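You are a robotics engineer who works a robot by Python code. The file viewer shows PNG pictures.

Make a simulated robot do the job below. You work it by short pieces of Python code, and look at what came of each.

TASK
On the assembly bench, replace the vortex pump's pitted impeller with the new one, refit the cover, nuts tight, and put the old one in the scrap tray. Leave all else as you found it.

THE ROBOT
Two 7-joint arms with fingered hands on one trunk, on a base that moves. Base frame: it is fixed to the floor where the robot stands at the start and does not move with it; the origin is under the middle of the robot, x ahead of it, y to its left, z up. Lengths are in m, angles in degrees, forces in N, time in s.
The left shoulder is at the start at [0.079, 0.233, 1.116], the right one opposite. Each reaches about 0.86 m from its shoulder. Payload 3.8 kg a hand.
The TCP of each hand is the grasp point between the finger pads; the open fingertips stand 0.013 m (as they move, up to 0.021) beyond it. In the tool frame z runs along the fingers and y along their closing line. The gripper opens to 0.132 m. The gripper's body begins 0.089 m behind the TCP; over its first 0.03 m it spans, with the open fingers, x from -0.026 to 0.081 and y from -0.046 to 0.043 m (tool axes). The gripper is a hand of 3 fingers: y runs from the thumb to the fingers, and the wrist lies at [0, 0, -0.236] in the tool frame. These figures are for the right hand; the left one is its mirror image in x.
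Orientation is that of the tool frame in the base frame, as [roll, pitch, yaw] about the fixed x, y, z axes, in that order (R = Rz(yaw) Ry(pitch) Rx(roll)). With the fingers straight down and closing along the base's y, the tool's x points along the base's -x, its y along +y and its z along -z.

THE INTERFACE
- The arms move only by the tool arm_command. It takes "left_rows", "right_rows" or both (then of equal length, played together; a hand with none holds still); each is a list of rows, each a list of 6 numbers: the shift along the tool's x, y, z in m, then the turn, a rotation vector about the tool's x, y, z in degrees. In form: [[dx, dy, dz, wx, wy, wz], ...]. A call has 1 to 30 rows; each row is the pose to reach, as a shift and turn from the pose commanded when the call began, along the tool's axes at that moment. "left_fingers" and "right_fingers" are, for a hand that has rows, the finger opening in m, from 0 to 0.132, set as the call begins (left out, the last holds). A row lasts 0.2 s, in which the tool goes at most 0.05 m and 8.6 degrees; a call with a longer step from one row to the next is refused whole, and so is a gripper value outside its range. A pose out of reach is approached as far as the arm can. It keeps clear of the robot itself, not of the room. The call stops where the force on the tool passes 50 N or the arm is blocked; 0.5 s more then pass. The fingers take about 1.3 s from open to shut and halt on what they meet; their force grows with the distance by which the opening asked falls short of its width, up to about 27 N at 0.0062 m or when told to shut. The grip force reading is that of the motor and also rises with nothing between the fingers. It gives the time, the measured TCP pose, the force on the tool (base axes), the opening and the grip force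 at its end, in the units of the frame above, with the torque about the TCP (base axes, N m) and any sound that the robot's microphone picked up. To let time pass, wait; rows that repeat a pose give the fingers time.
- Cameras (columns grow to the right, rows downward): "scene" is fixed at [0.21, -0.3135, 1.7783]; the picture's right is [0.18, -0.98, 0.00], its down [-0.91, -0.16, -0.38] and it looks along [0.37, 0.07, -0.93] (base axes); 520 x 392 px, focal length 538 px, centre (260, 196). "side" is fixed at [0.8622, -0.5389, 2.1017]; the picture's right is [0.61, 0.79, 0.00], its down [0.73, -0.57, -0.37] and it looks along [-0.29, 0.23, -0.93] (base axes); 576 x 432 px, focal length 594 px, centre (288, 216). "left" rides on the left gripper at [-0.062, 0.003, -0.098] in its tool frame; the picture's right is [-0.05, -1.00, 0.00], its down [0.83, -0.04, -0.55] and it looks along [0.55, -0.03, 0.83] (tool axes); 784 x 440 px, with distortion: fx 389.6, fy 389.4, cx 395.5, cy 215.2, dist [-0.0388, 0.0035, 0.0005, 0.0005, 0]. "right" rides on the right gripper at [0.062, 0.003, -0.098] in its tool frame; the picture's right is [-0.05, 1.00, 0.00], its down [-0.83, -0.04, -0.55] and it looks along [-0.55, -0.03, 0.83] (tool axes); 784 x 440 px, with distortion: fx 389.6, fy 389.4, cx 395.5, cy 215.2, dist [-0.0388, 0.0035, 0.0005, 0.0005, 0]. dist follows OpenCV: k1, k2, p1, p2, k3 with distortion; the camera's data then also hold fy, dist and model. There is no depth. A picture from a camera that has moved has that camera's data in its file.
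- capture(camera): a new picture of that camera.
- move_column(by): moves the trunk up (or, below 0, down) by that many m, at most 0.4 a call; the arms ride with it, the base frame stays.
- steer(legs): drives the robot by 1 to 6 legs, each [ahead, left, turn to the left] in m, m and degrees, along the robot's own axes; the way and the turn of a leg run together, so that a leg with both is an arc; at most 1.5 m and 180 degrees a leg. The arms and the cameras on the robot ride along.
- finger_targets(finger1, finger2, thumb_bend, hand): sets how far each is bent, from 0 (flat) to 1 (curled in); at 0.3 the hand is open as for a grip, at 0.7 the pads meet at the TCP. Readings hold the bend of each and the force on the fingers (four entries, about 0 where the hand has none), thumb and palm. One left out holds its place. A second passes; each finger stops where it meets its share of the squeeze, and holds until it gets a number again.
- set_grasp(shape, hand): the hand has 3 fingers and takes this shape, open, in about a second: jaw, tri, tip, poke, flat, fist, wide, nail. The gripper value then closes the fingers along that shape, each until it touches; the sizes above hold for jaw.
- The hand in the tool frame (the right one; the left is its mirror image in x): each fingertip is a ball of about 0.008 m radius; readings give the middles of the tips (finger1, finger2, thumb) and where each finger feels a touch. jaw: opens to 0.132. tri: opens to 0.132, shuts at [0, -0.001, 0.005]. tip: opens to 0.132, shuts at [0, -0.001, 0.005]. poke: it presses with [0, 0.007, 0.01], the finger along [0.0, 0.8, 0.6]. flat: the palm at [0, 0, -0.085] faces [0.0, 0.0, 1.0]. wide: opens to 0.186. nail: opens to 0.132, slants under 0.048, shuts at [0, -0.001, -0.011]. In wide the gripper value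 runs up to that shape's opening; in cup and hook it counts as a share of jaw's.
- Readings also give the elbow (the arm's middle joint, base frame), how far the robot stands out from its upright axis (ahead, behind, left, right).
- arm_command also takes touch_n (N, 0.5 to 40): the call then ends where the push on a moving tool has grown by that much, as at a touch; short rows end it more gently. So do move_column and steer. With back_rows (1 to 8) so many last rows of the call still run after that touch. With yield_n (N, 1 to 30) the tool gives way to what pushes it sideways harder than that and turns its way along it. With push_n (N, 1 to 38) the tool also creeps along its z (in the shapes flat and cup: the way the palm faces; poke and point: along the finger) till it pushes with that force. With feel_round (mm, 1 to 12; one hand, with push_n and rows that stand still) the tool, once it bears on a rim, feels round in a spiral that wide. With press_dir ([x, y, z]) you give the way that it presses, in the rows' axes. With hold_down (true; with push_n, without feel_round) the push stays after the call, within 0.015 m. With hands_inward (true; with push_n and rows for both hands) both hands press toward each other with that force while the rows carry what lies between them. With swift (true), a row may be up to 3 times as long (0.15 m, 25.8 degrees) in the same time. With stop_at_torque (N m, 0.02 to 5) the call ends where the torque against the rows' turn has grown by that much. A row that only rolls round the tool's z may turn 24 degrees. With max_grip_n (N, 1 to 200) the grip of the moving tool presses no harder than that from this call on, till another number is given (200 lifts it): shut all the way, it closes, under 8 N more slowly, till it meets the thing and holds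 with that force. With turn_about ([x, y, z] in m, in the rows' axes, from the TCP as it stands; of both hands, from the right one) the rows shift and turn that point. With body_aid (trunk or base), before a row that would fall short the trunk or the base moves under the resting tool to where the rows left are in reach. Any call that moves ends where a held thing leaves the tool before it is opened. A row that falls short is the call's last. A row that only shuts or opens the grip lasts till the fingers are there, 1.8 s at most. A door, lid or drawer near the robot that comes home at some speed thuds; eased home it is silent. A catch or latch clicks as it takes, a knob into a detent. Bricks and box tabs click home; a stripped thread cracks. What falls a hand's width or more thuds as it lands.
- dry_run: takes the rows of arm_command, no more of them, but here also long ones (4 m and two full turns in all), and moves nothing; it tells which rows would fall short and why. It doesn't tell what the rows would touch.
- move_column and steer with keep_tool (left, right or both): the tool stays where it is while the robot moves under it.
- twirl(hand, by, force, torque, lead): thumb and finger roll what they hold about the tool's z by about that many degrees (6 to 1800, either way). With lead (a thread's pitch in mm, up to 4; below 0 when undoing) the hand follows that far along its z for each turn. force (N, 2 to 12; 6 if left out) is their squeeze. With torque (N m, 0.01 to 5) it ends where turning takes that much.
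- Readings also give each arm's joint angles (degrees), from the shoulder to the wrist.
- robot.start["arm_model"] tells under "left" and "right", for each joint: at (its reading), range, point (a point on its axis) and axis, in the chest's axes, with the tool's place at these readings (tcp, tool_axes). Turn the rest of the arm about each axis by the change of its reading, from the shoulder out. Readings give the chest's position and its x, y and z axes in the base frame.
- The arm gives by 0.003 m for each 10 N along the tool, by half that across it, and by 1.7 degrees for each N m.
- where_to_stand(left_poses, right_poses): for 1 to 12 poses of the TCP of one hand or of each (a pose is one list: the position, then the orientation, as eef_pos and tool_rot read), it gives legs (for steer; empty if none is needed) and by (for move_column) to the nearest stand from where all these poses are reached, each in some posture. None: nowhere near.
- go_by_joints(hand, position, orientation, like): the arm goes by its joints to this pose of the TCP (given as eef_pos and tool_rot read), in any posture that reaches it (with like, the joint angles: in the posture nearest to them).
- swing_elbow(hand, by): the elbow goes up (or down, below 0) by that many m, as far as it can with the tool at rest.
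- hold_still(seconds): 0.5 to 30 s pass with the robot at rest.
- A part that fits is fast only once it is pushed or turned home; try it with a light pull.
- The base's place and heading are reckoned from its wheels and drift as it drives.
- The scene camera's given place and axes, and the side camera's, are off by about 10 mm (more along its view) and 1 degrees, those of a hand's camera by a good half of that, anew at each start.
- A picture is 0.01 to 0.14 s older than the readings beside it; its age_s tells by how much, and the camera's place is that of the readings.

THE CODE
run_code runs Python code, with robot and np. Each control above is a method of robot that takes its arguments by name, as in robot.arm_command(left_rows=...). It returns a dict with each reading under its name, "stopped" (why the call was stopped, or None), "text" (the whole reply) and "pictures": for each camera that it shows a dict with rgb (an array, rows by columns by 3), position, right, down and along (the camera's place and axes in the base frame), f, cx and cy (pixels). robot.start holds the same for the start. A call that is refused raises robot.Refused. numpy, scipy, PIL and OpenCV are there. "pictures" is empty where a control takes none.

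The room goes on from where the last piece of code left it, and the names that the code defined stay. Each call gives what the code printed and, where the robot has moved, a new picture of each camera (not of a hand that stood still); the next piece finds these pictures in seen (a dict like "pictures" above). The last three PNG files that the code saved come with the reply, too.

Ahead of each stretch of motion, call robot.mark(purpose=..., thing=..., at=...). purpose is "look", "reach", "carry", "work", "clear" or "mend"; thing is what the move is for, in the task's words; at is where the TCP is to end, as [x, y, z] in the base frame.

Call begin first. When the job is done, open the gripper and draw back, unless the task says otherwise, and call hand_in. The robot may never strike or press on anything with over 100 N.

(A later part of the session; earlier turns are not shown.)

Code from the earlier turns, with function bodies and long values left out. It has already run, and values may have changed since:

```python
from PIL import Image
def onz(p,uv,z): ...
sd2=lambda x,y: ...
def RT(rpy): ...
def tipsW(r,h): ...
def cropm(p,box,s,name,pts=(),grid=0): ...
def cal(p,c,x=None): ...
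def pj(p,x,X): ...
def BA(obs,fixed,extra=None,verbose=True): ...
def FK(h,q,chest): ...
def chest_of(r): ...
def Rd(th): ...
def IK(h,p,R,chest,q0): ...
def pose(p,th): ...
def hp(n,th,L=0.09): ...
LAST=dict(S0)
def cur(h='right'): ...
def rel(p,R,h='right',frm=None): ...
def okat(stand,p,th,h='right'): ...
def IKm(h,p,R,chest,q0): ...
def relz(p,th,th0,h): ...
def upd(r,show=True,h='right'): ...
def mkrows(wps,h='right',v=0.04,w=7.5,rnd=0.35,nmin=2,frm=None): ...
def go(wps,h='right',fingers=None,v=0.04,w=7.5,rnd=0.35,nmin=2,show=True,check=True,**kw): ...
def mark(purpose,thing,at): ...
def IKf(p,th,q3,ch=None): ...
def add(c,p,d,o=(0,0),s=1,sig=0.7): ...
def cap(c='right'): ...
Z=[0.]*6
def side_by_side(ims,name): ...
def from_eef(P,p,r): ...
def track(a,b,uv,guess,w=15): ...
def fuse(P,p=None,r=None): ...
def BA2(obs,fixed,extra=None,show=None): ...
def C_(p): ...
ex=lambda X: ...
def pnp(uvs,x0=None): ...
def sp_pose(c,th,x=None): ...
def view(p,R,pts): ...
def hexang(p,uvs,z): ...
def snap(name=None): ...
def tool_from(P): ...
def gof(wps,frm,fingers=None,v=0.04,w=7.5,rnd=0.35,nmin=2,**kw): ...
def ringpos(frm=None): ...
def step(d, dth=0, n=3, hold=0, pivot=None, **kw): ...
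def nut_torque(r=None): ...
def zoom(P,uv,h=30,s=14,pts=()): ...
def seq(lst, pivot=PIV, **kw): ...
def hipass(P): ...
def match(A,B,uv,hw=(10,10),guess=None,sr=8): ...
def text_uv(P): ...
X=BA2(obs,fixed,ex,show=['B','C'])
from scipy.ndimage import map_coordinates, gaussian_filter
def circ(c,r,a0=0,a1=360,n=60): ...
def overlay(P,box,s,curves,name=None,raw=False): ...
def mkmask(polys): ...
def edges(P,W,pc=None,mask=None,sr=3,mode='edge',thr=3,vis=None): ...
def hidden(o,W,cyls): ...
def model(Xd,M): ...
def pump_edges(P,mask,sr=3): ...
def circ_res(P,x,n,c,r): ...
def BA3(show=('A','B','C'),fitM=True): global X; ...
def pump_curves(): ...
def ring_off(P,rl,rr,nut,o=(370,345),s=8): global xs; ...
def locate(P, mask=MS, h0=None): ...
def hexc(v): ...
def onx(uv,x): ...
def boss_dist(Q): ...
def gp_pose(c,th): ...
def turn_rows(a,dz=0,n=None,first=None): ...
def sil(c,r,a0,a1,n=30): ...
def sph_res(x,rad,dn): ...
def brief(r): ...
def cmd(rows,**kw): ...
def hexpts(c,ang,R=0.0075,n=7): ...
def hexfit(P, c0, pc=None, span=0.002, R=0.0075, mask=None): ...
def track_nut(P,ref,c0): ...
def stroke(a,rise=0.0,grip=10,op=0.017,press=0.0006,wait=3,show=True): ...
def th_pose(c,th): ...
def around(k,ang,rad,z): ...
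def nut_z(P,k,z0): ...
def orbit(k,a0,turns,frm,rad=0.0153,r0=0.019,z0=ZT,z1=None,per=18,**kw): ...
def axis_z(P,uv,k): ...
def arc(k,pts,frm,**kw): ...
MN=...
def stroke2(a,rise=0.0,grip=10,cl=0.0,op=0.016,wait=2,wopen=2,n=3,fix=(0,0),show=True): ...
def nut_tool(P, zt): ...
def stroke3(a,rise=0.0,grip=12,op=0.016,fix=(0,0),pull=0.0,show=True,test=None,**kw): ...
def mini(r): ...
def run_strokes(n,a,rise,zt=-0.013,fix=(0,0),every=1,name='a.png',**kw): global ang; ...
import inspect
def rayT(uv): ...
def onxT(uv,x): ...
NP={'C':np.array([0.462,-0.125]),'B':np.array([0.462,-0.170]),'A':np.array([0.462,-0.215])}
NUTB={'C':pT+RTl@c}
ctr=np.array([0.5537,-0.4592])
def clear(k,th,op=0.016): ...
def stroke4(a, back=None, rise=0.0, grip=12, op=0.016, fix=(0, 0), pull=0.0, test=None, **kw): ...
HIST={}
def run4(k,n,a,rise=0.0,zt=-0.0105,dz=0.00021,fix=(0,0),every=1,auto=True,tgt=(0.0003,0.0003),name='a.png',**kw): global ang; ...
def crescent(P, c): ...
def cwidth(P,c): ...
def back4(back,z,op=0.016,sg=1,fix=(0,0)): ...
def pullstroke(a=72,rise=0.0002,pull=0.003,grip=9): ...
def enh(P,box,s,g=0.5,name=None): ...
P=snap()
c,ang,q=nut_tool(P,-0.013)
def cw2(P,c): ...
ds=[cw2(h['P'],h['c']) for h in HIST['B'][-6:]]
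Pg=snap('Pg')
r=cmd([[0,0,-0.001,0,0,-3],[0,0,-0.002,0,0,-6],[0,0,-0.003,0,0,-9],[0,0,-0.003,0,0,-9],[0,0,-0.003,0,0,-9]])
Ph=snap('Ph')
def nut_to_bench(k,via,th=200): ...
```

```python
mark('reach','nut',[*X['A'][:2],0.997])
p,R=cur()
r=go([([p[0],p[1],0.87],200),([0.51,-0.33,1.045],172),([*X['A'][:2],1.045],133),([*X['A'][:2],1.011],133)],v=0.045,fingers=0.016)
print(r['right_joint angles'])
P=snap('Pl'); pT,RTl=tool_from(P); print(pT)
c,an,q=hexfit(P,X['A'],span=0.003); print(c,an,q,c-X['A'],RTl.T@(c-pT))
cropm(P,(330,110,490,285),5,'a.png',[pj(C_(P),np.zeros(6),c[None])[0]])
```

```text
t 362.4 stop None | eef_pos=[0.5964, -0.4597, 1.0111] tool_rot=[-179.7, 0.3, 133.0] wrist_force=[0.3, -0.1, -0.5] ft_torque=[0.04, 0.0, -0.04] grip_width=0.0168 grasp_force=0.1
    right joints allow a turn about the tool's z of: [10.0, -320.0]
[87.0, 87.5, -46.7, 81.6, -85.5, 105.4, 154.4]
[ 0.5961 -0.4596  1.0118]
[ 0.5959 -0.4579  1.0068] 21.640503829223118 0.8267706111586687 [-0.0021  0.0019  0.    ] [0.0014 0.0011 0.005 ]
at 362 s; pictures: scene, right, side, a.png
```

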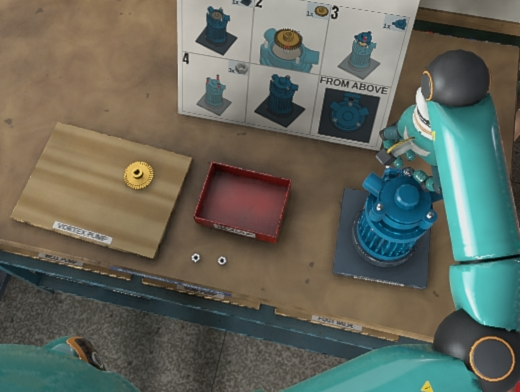

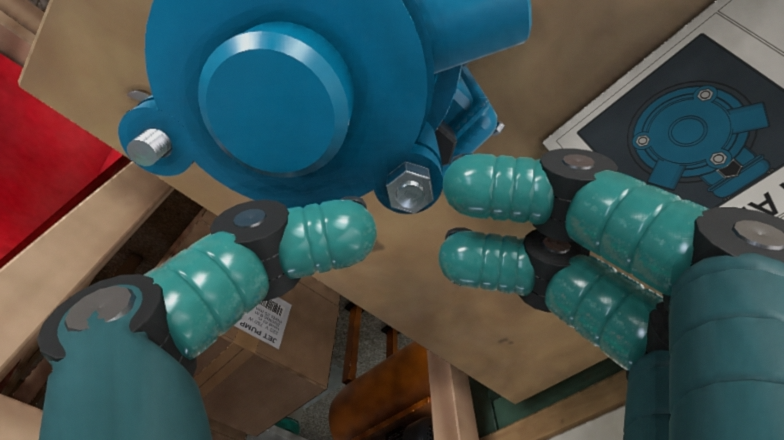

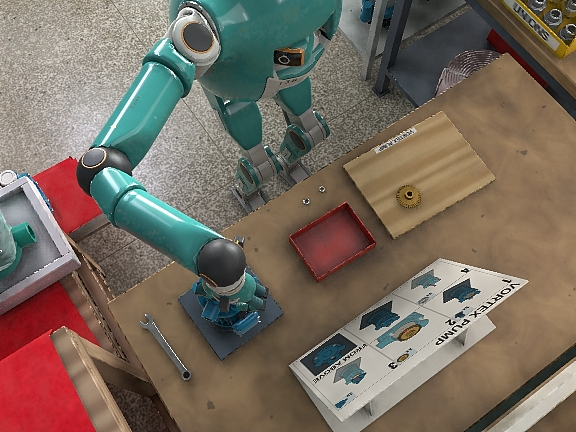

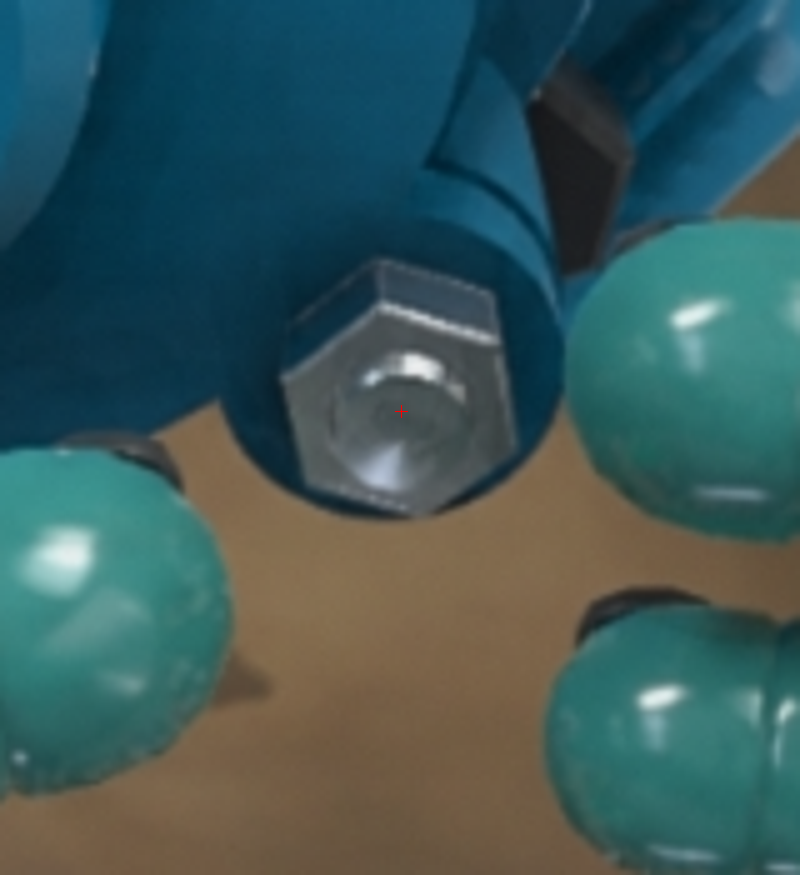

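```python
zoom(P,(148,146),24,16).save('a.png')
pc=C_(P)
for dz in(-0.002,0,0.002):
    a=hexfit(P,np.r_[c[:2],1.0068+dz],span=0.003)[0]; s=onz(pc,(146.3,152.0),1.0094+dz); print(dz,a,s,np.linalg.norm((a-s)[:2]),np.linalg.norm(X['A']-X['C']))
print(X['C'])
```

```text
origin 124 122 scale 16
-0.002 [ 0.5966 -0.4585  1.0048] [ 0.5303 -0.4953  1.0074] 0.07583000619858236 0.07655826517429344
0 [ 0.5959 -0.4578  1.0068] [ 0.5308 -0.4937  1.0094] 0.07431049172721656 0.07655826517429344
0.002 [ 0.595  -0.4571  1.0088] [ 0.5312 -0.4921  1.0114] 0.07277158558940221 0.07655826517429344
[ 0.5312 -0.4973  1.0066]
at 362 s; pictures: a.png
```

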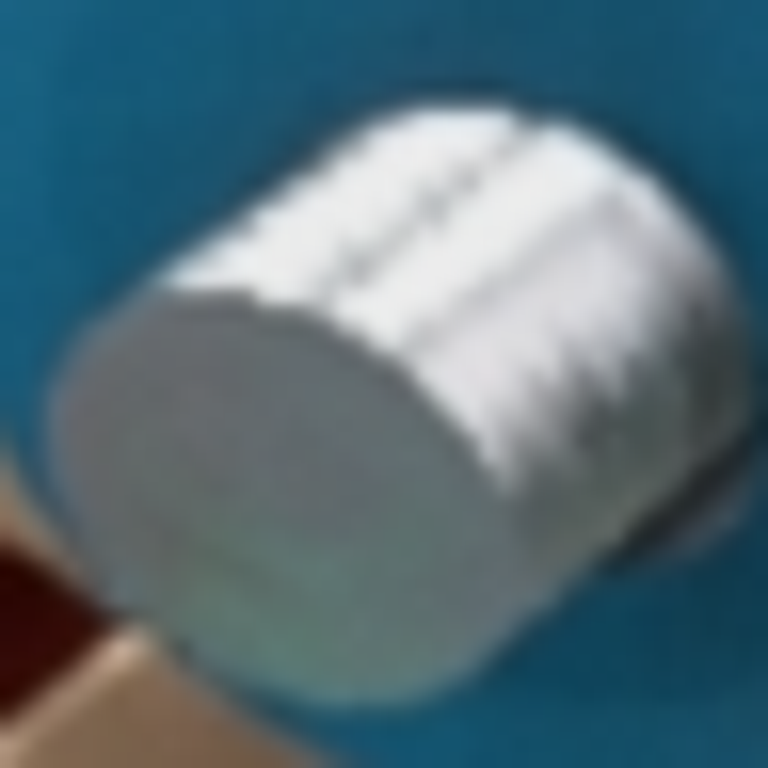

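```python
for dz in(-0.002,-0.001,0,0.001):
    a=hexfit(P,np.r_[c[:2],1.0068+dz],span=0.003)[0]; s=onz(pc,(141.5,153.1),1.0085+dz); print(dz,a,s,np.linalg.norm((a-s)[:2]),np.linalg.norm(X['A']-X['C']))
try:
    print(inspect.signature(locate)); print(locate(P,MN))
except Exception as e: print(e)
```

```text
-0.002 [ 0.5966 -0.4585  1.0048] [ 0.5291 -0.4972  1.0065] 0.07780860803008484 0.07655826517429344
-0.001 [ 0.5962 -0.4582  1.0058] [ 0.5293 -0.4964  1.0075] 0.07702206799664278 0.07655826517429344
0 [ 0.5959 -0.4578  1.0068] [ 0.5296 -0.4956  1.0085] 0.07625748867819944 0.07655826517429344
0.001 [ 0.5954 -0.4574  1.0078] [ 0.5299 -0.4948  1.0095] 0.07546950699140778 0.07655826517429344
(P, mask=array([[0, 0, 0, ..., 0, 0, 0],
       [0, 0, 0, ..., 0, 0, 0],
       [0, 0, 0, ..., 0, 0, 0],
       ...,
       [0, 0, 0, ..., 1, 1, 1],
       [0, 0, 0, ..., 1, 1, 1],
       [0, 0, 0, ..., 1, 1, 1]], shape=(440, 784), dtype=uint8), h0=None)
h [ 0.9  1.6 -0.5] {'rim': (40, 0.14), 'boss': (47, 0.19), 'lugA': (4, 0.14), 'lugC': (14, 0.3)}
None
at 362 s; pictures: none, as the robot has not moved
```

```python
r=cmd([[0.0010,0.0006,0.007,0,0,0],[0.0012,0.0008,0.0125,0,0,0],[0.0012,0.0008,0.0146,0,0,0]])
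P=snap('Pm'); c,ang,q=nut_tool(P,-0.0093); print(c,ang,q,tool_from(P)[0])
mark('work','nut',[0.596,-0.458,0.997])
if np.abs(c[:2]).max()<0.002:
    r1,r2=run4('A',4,72,rise=0.0,zt=-0.0097,auto=False)
```

```text
363.2 None [0.597, -0.4575, 0.9964] 132.9 F [-0.3, 0.4, -0.1] Tz 0.0 w 0.0168 0.0 [[17.7, -10.7], [16.3, -11.4], [-17.1, -12.1]] [0.0, 0.1, 0.0]
[-0.     -0.0009 -0.0093] 51.93883393563013 0.7539775193771554 [ 0.5967 -0.4576  0.9969]
365.1  z 997.0 F [1.7, -3.0, 4.2] w 3.0 [1.4, 3.6, 6.2] | #1 turned 57 [-0.4 -1.7] zT 996.9 th 133.2 0.72
369.5  z 997.3 F [1.4, -3.6, 1.4] w 1.7 [4.3, 5.3, 9.2] | #2 turned 64 [-1.7 -1.6] zT 996.2 th 133.0 0.63
373.6  z 996.1 F [0.1, -5.3, 1.4] w 1.9 [3.4, 6.0, 11.1] | #3 turned 60 [-1.  -1.5] zT 996.9 th 132.9 0.64
378.0  z 997.8 F [1.0, -2.9, 3.7] w 2.1 [3.7, 7.1, 10.5] | #4 turned 60 [-0.9 -1.3] zT 996.4 th 132.8 0.61
at 380 s; pictures: scene, right, side, a.png
```

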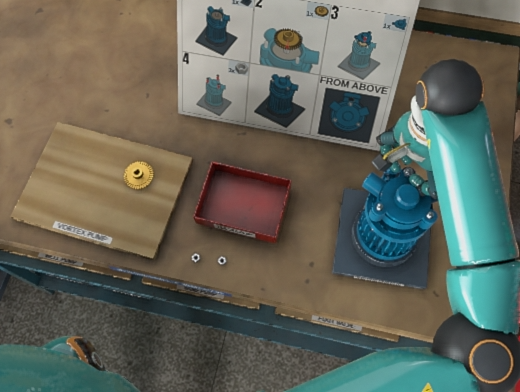

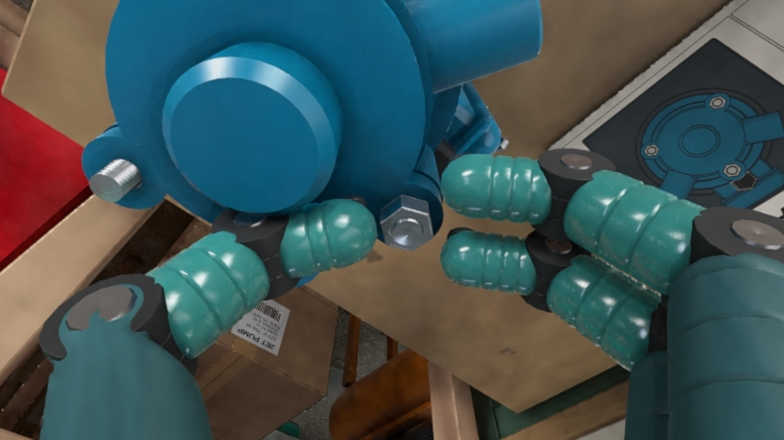

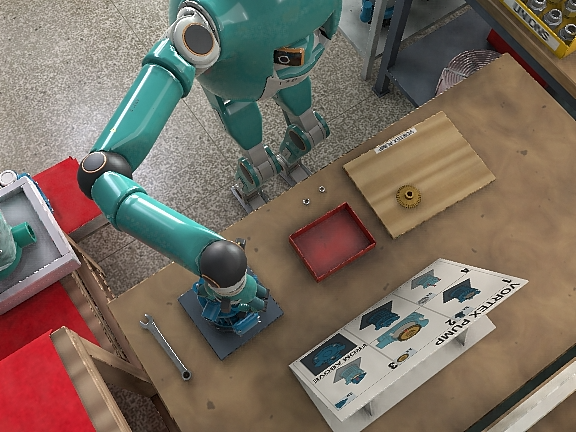

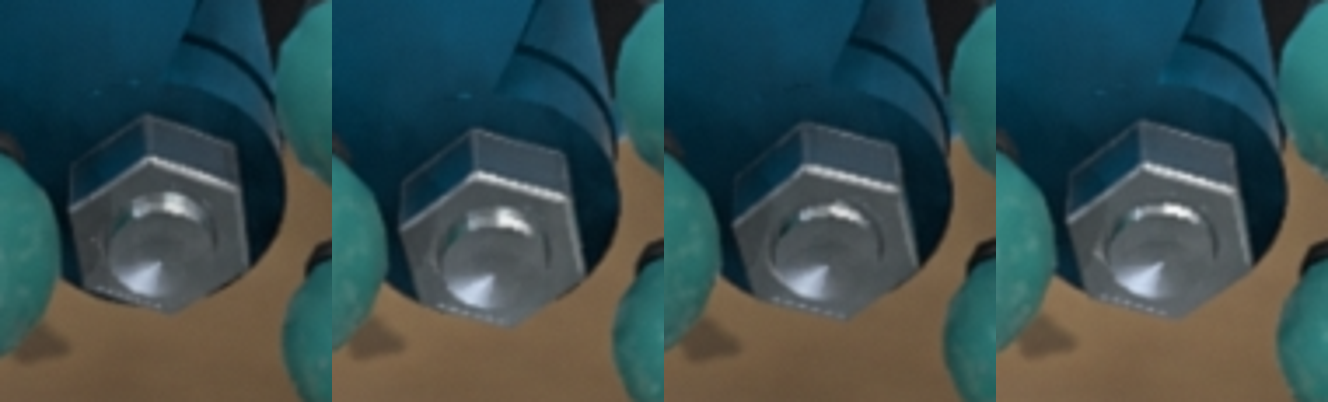

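```python
r1,r2=run4('A',10,72,rise=[0.0005]+[0.00004]*9,fix=(-0.0006,-0.0015),zt=-0.0105,auto=False,every=2)
```

```text
381.8  z 996.0 F [2.8, -4.4, -0.7] w 1.5 [2.7, 5.8, 10.3] | #5 turned 60 [ 0.3 -0.6] zT 996.5 th 132.9 0.66
386.1  z 996.4 F [1.1, -2.4, 2.1] w 1.2 [3.9, 6.8, 10.3] | #6 turned 59 [-0.2 -0.3] zT 996.3 th 133.0 0.65
389.6  z 997.3 F [4.1, -3.2, 1.3] w 1.6 [2.1, 6.7, 10.6] | #7 turned 58 [ 3.  -0.1] zT 996.6 th 133.0 0.59
393.7  z 998.2 F [1.7, -3.0, 1.3] w 2.6 [3.0, 5.5, 9.4] | #8 turned 61 [ 3.1 -0.6] zT 998.0 th 132.9 0.58
397.1  z 997.7 F [2.6, -3.5, 2.3] w 2.9 [2.7, 5.8, 10.6] | #9 turned 62 [ 0. -0.] zT 998.3 th 132.8 0.59
401.5  z 997.2 F [3.6, -3.9, 1.6] w 1.2 [4.1, 9.5, 10.1] | #10 turned 60 [-0.3 -0.3] zT 996.9 th 132.9 0.61
405.9  z 997.1 F [2.2, -4.4, 0.9] w 0.9 [5.1, 7.4, 11.8] | #11 turned 56 [2.9 0.1] zT 995.6 th 133.0 0.59
410.5  z 997.3 F [2.1, -5.8, 0.4] w 1.6 [4.7, 8.3, 11.3] | #12 turned 61 [ 3.1 -0.8] zT 997.2 th 133.1 0.58
414.8  z 997.9 F [2.6, -2.4, 0.6] w 2.7 [2.1, 6.0, 9.2] | #13 turned 58 [2.8 0.3] zT 997.1 th 133.0 0.61
419.1  z 996.0 F [4.0, -2.8, 0.5] w 1.8 [3.5, 7.2, 11.2] | #14 turned 61 [ 2.6 -0.2] zT 997.1 th 132.9 0.59
at 421 s; pictures: scene, side, a.png
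```

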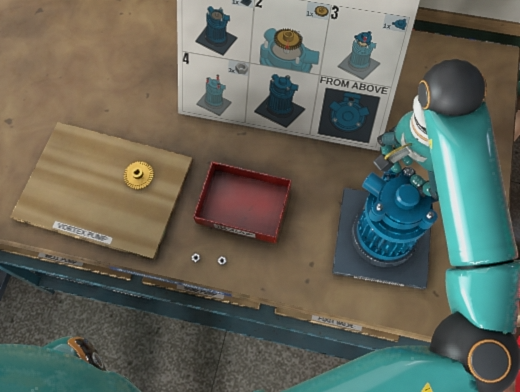

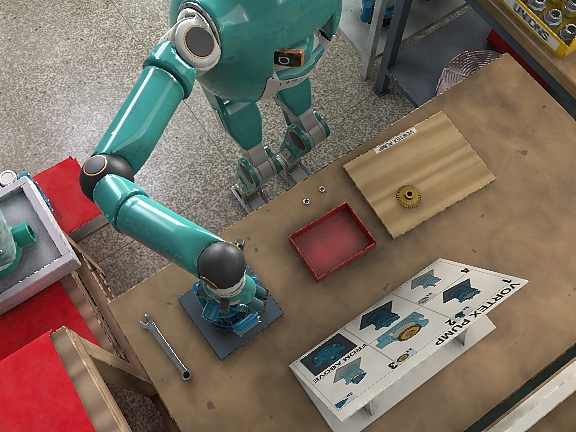

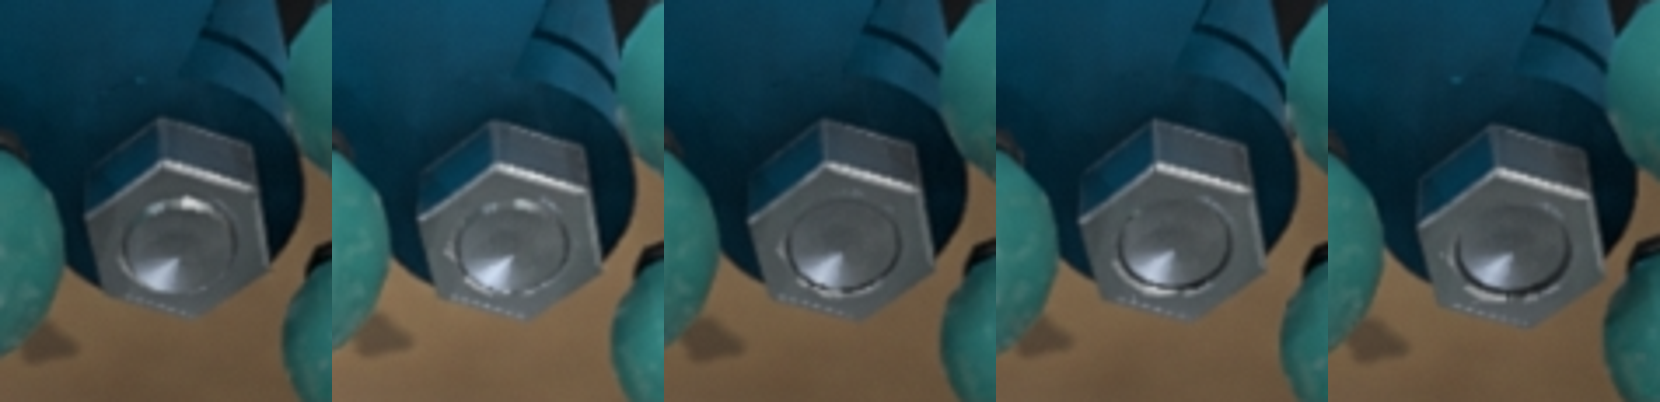

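```python
r1,r2=run4('A',9,72,rise=[0.00015]*9,fix=(0,-0.0004),zt=-0.0125,auto=False,every=2,name='b.png')
r1,_=stroke4(72,rise=0.0002,grip=8,test=lambda r:True); brief(r1)
Pg=snap('Pg')
r=cmd([[0,0,-0.001,0,0,0],[0,0,-0.002,0,0,0],[0,0,-0.003,0,0,0],[0,0,-0.003,0,0,0],[0,0,-0.003,0,0,0]]); print(r['right_mean force'],r['right_touch'])
Ph=snap('Ph')
side_by_side([enh(Pg,(360,140,465,275),6,0.7),enh(Ph,(360,140,465,275),6,0.7)],'a.png')
```

```text
423.3  z 997.0 F [2.1, -3.2, 0.9] w 1.4 [3.0, 6.2, 9.3] | #15 turned 62 [ 3.5 -0.3] zT 997.4 th 133.1 0.65
426.7  z 997.5 F [3.1, -2.2, 0.8] w 3.9 [2.1, 5.0, 8.6] | #16 turned 57 [4.1 0.1] zT 998.3 th 132.9 0.73
430.8  z 996.7 F [2.7, -3.1, 0.6] w 3.0 [2.6, 5.8, 9.6] | #17 turned 64 [ 3.7 -0.4] zT 997.2 th 132.9 0.68
434.1  z 996.3 F [4.3, -3.9, -0.1] w 1.4 [3.5, 7.1, 12.3] | #18 turned 60 [4.  0.1] zT 997.9 th 132.9 0.62
438.7  z 995.4 F [4.4, -2.1, -0.9] w 3.0 [2.0, 6.6, 9.2] | #19 turned 58 [ 3.7 -0.1] zT 997.8 th 132.9 0.65
442.9  z 996.6 F [2.8, -2.5, -0.3] w 1.9 [2.9, 6.2, 10.4] | #20 turned 61 [ 3.6 -0.3] zT 997.8 th 132.9 0.61
447.1  z 996.2 F [2.8, -2.1, -0.3] w 2.5 [2.8, 6.4, 9.8] | #21 turned 57 [3.8 0.5] zT 997.9 th 133.0 0.61
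451.2  z 997.2 F [2.3, -3.6, 0.4] w 3.0 [2.9, 5.0, 9.4] | #22 turned 61 [3.2 0.1] zT 998.0 th 132.8 0.65
454.6  z 997.1 F [3.1, -2.4, -0.6] w 2.5 [2.3, 6.2, 9.8] | #23 turned 59 [3.4 0.5] zT 997.3 th 132.6 0.59
458.7 None [0.5964, -0.4606, 0.9975] -157.7 F [3.1, -2.4, 0.0] Tz 0.0 w 0.0031 8.1 [[4.7, -12.5], [7.8, -11.1], [-12.0, -13.7]] [2.0, 4.1, 6.8]
459.9 None [0.5965, -0.4586, 1.002] -158.0 F [0.9, -0.6, 1.5] Tz 0.01 w 0.0014 6.0 [[6.6, -11.3], [7.8, -11.1], [-12.0, -13.7]] [3.0, 4.0, 5.4]
[0.19, -0.32, 0.17] [[0.006, 0.0017, -0.0114], [-0.0062, 0.0048, -0.011], [-0.0004, -0.0054, -0.0116]]
at 460 s; pictures: scene, right, side, b.png, a.png
```

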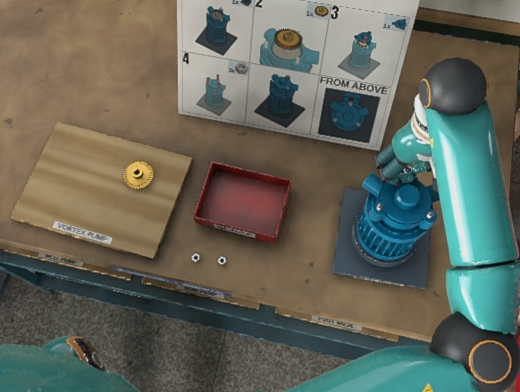

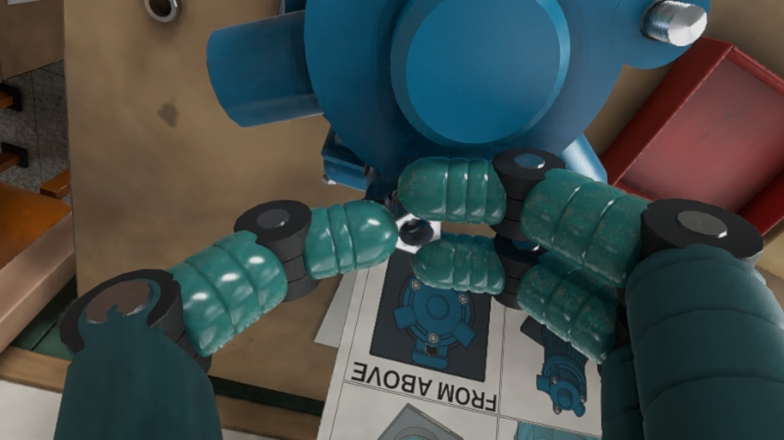

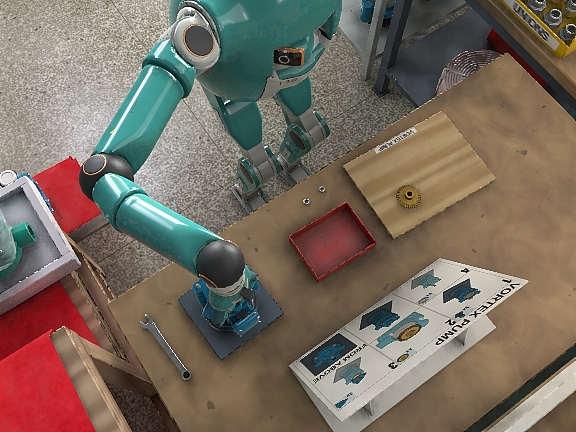

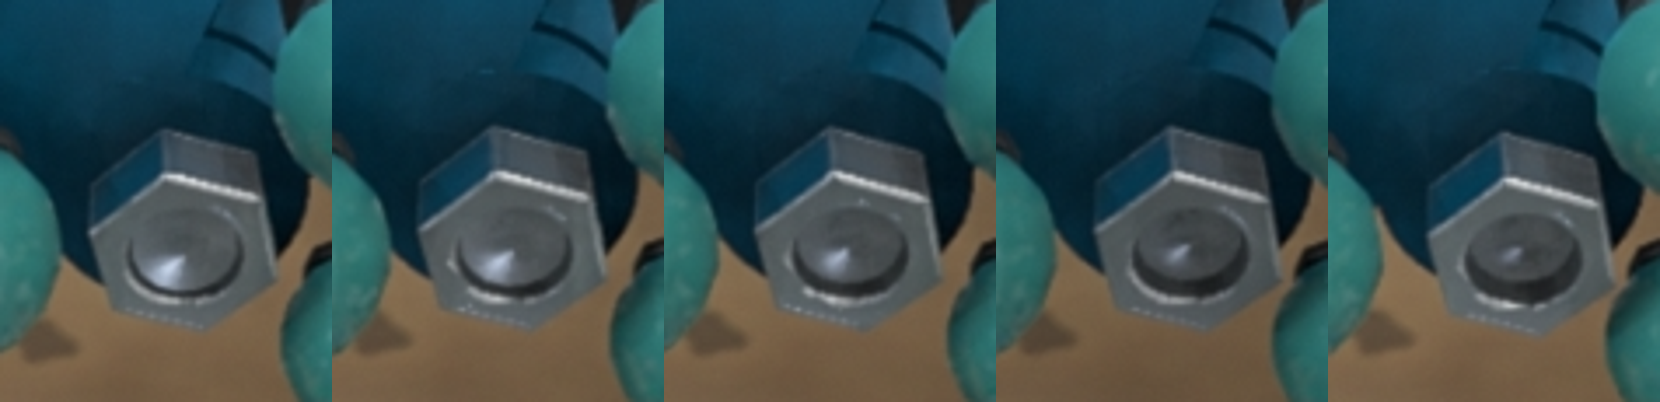

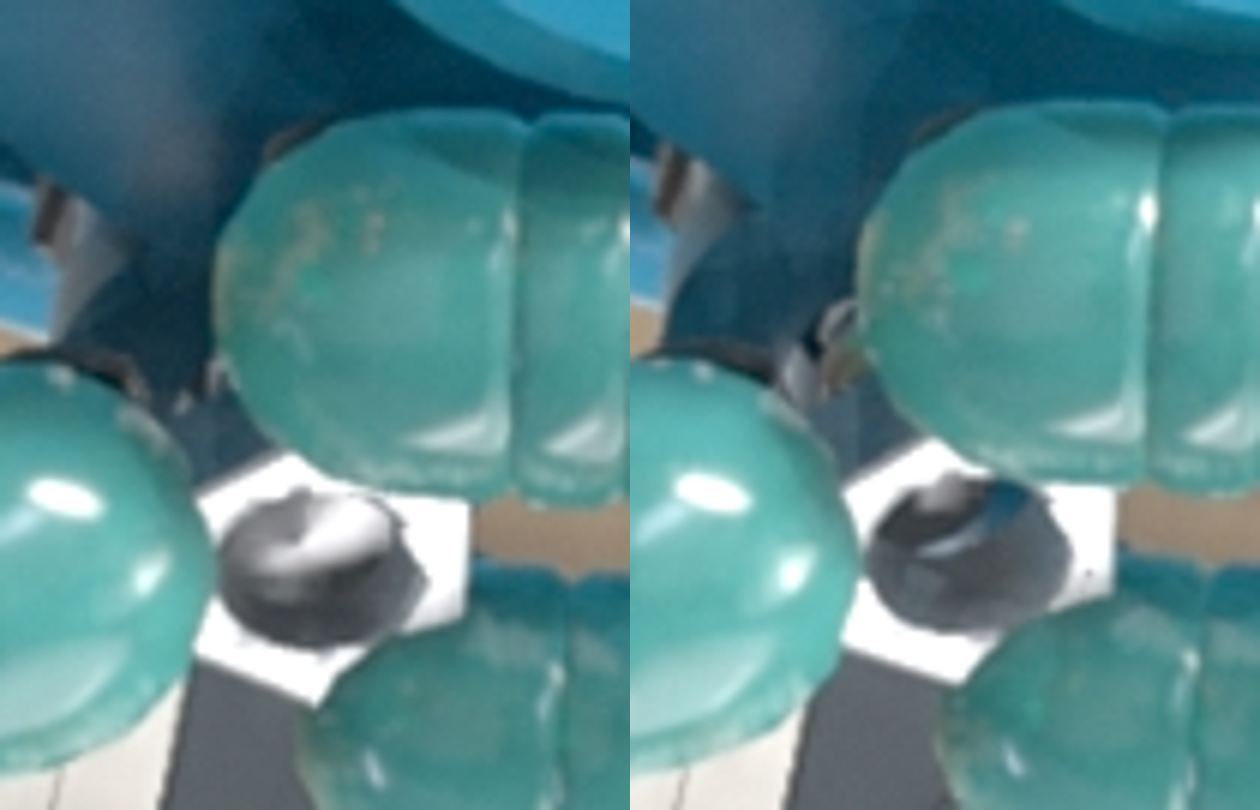

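```python
nut_to_bench('A',[([0.50,-0.335,1.04],200)])
```

```text
463.4 None [0.4609, -0.2175, 0.8021] -160.0 F [0.9, 0.5, 0.0] Tz 0.02 w 0.001 3.7 [[6.6, -11.3], [7.8, -11.1], [-12.1, -11.8]] [2.3, 4.1, 4.2]
[[0.0054, 0.0023, -0.0112], [-0.0058, 0.0047, -0.0108], [-0.0004, -0.0052, -0.0118]]
464.6 stopped in row 4 (right hand): the force on the tool changed by as much as was asked; the commanded pose now lies on the row's line, as far along as the tool got [0.4608, -0.2165, 0.7964] -160.0 F [0.5, 0.0, 0.7] Tz -0.03 w 0.0013 5.4 [[6.6, -11.3], [7.8, -11.1], [-12.1, -11.8]] [2.8, 4.8, 4.8]
465.9 None [0.4609, -0.2166, 0.7964] -160.1 F [-0.5, -0.2, 0.6] Tz -0.02 w 0.0182 0.0 [[15.6, -10.8], [17.1, -10.1], [-19.1, -11.7]] [0.2, 0.1, 0.1]
[ 0.0006  0.0005 -0.0099] 58.223517699807815 0.8040051276015738 [ 0.4601 -0.217   0.807 ]
at 466 s; pictures: scene, right, side, a.png
```

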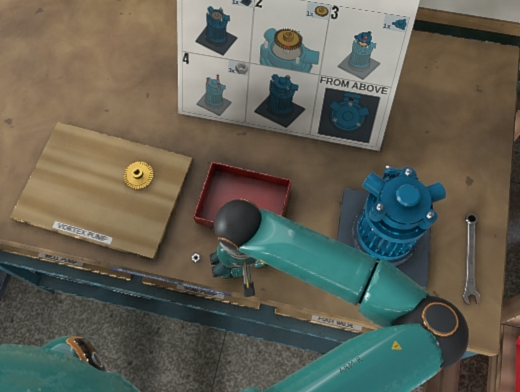

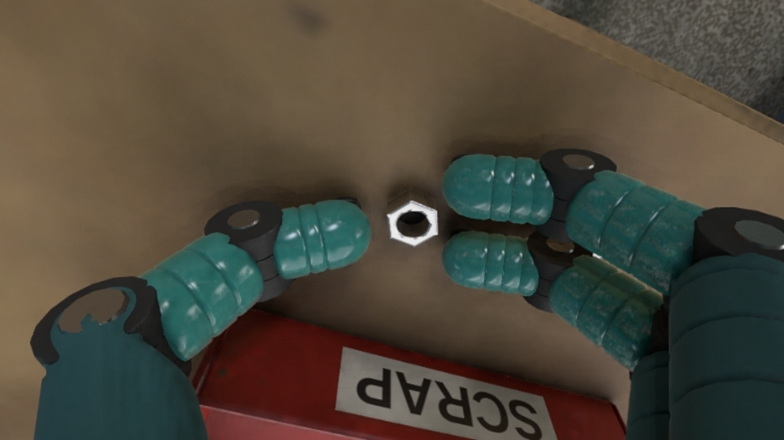

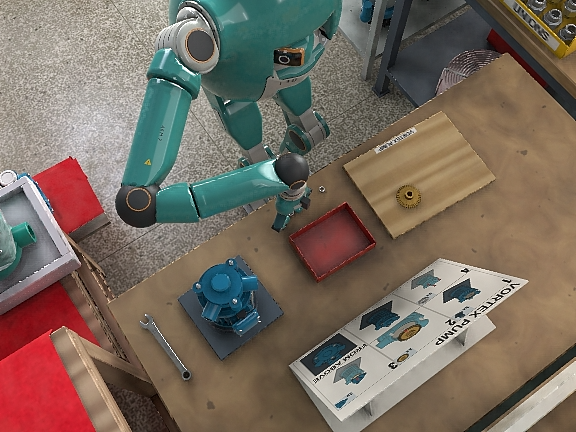

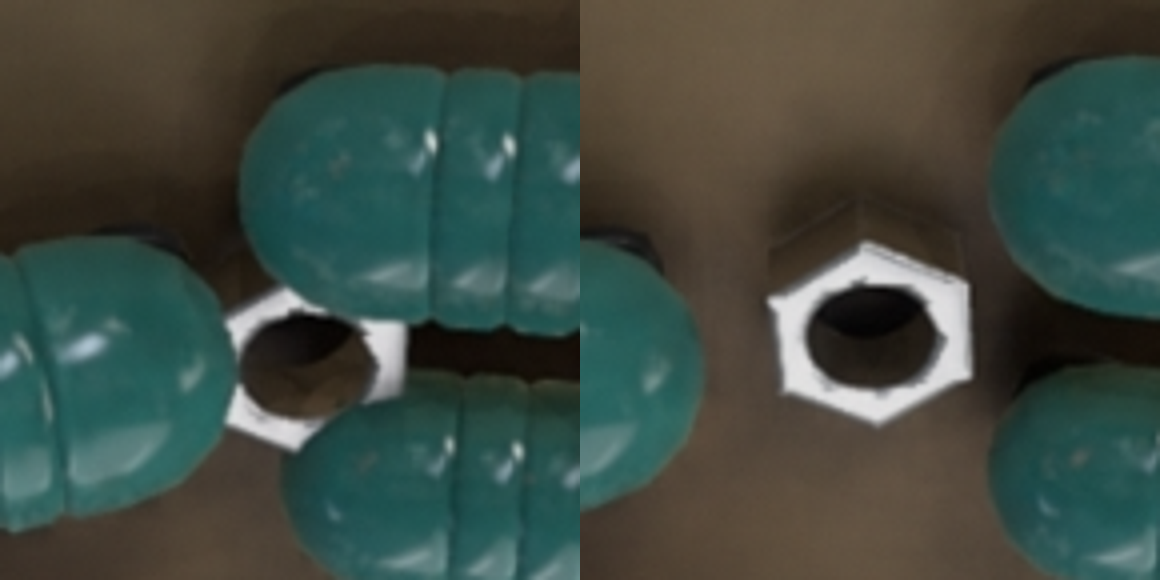

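```python
mark('reach','cover',[*ctr,0.998])
p,R=cur()
r=go([([p[0],p[1],0.88],200),([0.50,-0.335,1.05],206),([*ctr,1.05],210),([*ctr,1.022],210)],v=0.045,fingers=0.047)
print(r['right_fingertips'])
P=snap('Pc1'); pT,RTl=tool_from(P); print(pT); Image.fromarray(P['rgb']).resize((1568,880),Image.BICUBIC).save('a.png')
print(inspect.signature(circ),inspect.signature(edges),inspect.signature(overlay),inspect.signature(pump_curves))
print({k:np.round(v,4) for k,v in X.items()})
```

```text
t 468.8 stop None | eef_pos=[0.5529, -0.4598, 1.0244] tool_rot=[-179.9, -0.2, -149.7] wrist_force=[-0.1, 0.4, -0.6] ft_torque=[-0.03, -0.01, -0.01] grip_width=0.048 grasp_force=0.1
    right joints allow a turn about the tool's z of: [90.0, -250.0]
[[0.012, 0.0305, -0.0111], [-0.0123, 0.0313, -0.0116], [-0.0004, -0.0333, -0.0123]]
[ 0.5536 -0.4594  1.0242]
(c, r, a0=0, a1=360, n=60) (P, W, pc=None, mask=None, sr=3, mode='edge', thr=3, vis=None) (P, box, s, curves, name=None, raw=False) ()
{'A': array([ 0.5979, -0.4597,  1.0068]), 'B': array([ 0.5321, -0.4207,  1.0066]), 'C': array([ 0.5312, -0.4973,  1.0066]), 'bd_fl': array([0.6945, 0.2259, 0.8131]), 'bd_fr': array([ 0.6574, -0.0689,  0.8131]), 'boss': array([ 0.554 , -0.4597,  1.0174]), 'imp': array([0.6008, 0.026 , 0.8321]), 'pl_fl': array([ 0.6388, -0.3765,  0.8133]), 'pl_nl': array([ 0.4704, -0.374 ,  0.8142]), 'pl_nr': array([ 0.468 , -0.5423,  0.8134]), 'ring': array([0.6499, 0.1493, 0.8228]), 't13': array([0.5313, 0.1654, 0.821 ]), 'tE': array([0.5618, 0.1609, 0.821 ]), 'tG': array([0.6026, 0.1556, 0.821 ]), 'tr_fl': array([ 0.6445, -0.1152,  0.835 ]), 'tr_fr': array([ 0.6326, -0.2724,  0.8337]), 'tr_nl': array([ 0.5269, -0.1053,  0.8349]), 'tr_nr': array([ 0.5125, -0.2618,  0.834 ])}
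at 469 s; pictures: scene, right, side, a.png
```

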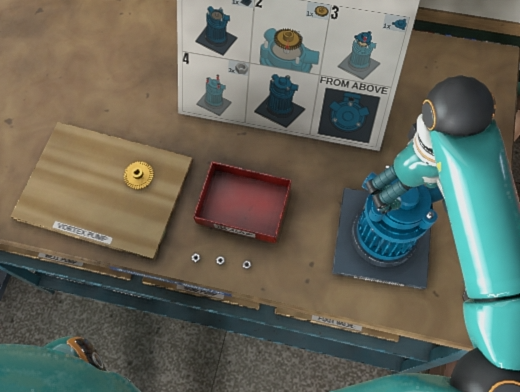

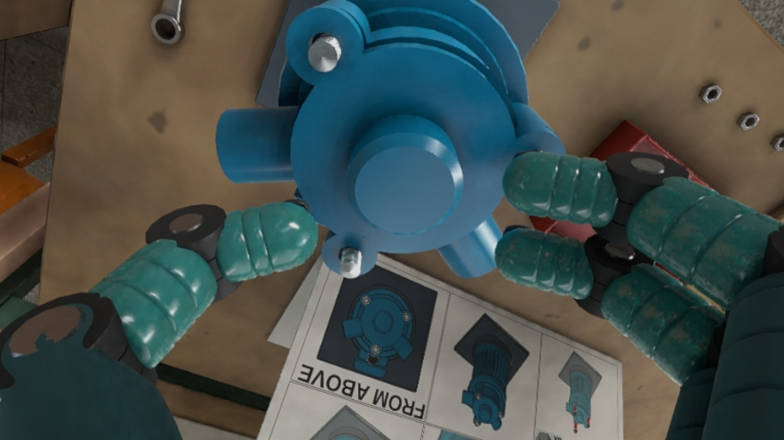

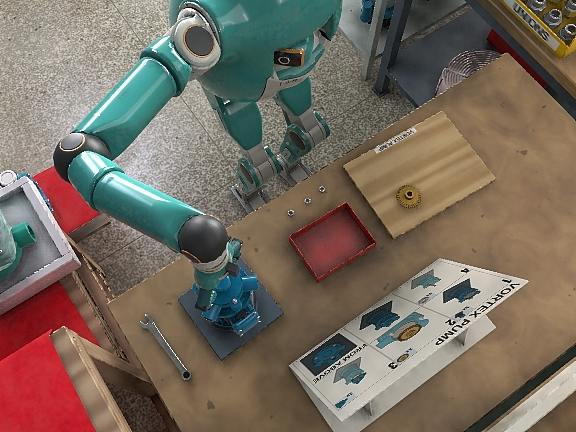

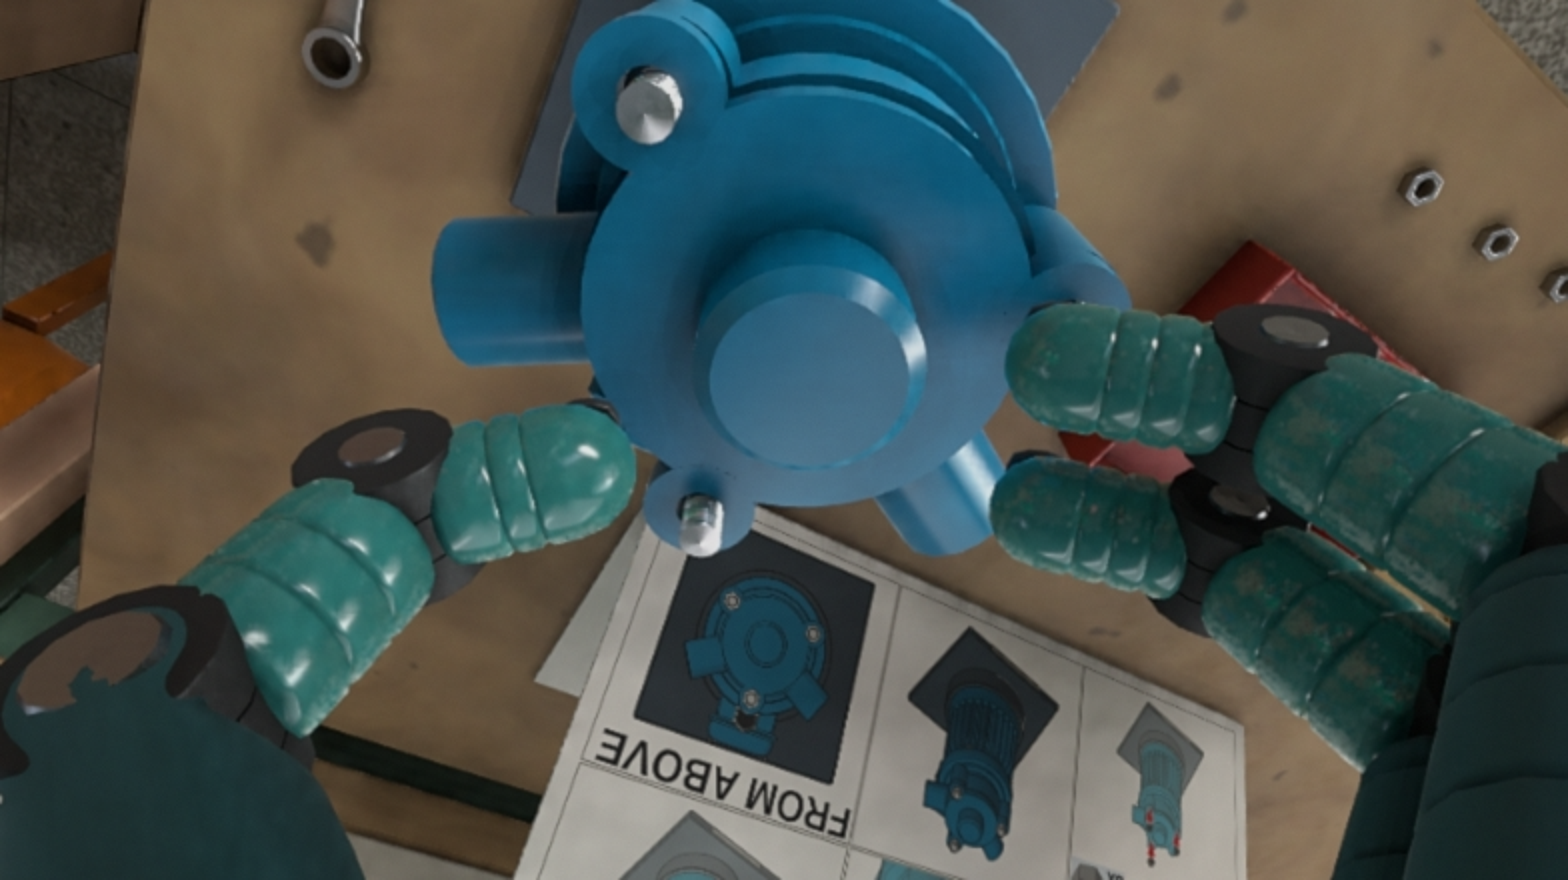

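```python
def cfit(W):
    W=np.array(W); A=np.c_[2*W[:,:2],np.ones(len(W))]; s=np.linalg.lstsq(A,(W[:,:2]**2).sum(1),rcond=None)[0]; return np.r_[s[:2],W[:,2].mean()],np.sqrt(s[2]+s[:2]@s[:2])
def ringfit(P,c,r,pc=None,a0=0,a1=360,sr=3,ch=None,fixr=False,it=3,n=72):
    # circle on a level plane: centre and radius from the strongest radial edges
    pc=pc or C_(P); g=gaussian_filter(P['rgb'].astype(float).mean(2) if ch is None else P['rgb'][...,ch].astype(float),0.7); c=np.array(c,float)
    for k in range(it):
        W=[];wt=[]
        for a in np.radians(np.linspace(a0,a1,n,endpoint=False)):
            s=r+np.linspace(-1,1,41)*sr*0.0003/(1+k*0.5); w=c+np.c_[s*np.cos(a),s*np.sin(a),0*s]; q=pj(pc,np.zeros(6),w)
            v=np.abs(np.gradient(map_coordinates(g,[q[:,1]-.5,q[:,0]-.5],order=3,mode='nearest'))); i=2+np.argmax(v[2:-2]); W.append(w[i]); wt.append(v[i])
        W=np.array(W); wt=np.array(wt); ok=wt>np.percentile(wt,15)
        for j in range(3):
            c2,r2=cfit(W[ok]); e=np.abs(np.linalg.norm((W-c2)[:,:2],axis=1)-r2); ok&=e<max(2.5*np.median(e[ok]),0.0001)
        c=c2
        if not fixr: r=r2
    return c,r2,int(ok.sum())
pc=C_(P)
c0,r0=cfit([onz(pc,np.array(u)/2,1.0178) for u in[(710,380),(808,293),(910,375),(810,467)]]); print(c0,r0)
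cb,rb,n=ringfit(P,c0,r0); print(cb,rb,n,RTl.T@(cb-pT))
for k,u in(('C',(650,108)),('A',(700,537))): print(k,onz(pc,np.array(u)/2,1.0085),X[k])
```

```text
[ 0.5534 -0.4601  1.0178] 0.015074527373268842
[ 0.5534 -0.4602  1.0178] 0.015011124706272834 57 [ 0.0005 -0.0006  0.0064]
C [ 0.5298 -0.497   1.0085] [ 0.5312 -0.4973  1.0066]
A [ 0.5965 -0.4602  1.0085] [ 0.5979 -0.4597  1.0068]
at 469 s; pictures: none, as the robot has not moved
```

```python
r=cmd([[0.0005,-0.0012,0.012,0,0,0],[0.0005,-0.0016,0.022,0,0,0],[0.0005,-0.0016,0.0268,0,0,0]])
Pq=snap('Pc2')
r=cmd([Z],right_fingers=0.0,max_grip_n=20); print(r['right_touch'])
Pg=snap('Pc3')
mark('carry','cover',[0.462,-0.31,0.805])
r=cmd([[0,0,-0.002,0,0,0],[0,0,-0.005,0,0,0],[0,0,-0.009,0,0,0],[0,0,-0.014,0,0,0]],touch_n=12); print(r['right_touch'])
Ph=snap('Pc4'); side_by_side([cropm(Pg,(240,0,600,340),2,None),cropm(Ph,(240,0,600,340),2,None)],'a.png')
```

```text
469.6 None [0.5538, -0.4604, 0.9971] -149.7 F [0.1, 0.2, -0.3] Tz 0.03 w 0.048 0.1 [[30.5, -11.1], [31.3, -11.6], [-33.3, -12.3]] [0.0, 0.0, 0.0]
470.9 None [0.5534, -0.46, 0.9969] -149.7 F [-1.2, 1.7, 0.6] Tz -0.01 w 0.0293 20.3 [[20.6, -10.9], [22.0, -10.7], [-24.5, -13.5]] [5.2, 5.5, 8.7]
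[[0.0077, 0.0161, -0.0089], [-0.0081, 0.017, -0.0073], [-0.0008, -0.0173, -0.0134]]
472.1 None [0.5545, -0.4609, 1.0109] -149.9 F [-0.4, 1.0, -3.6] Tz -0.06 w 0.0271 19.8 [[21.3, -10.7], [22.0, -10.0], [-23.1, -12.8]] [9.5, 10.3, 16.0]
[[0.0084, 0.0168, -0.0065], [-0.007, 0.0174, -0.0061], [-0.0009, -0.0172, -0.0118]]
at 472 s; pictures: scene, right, side, a.png
```

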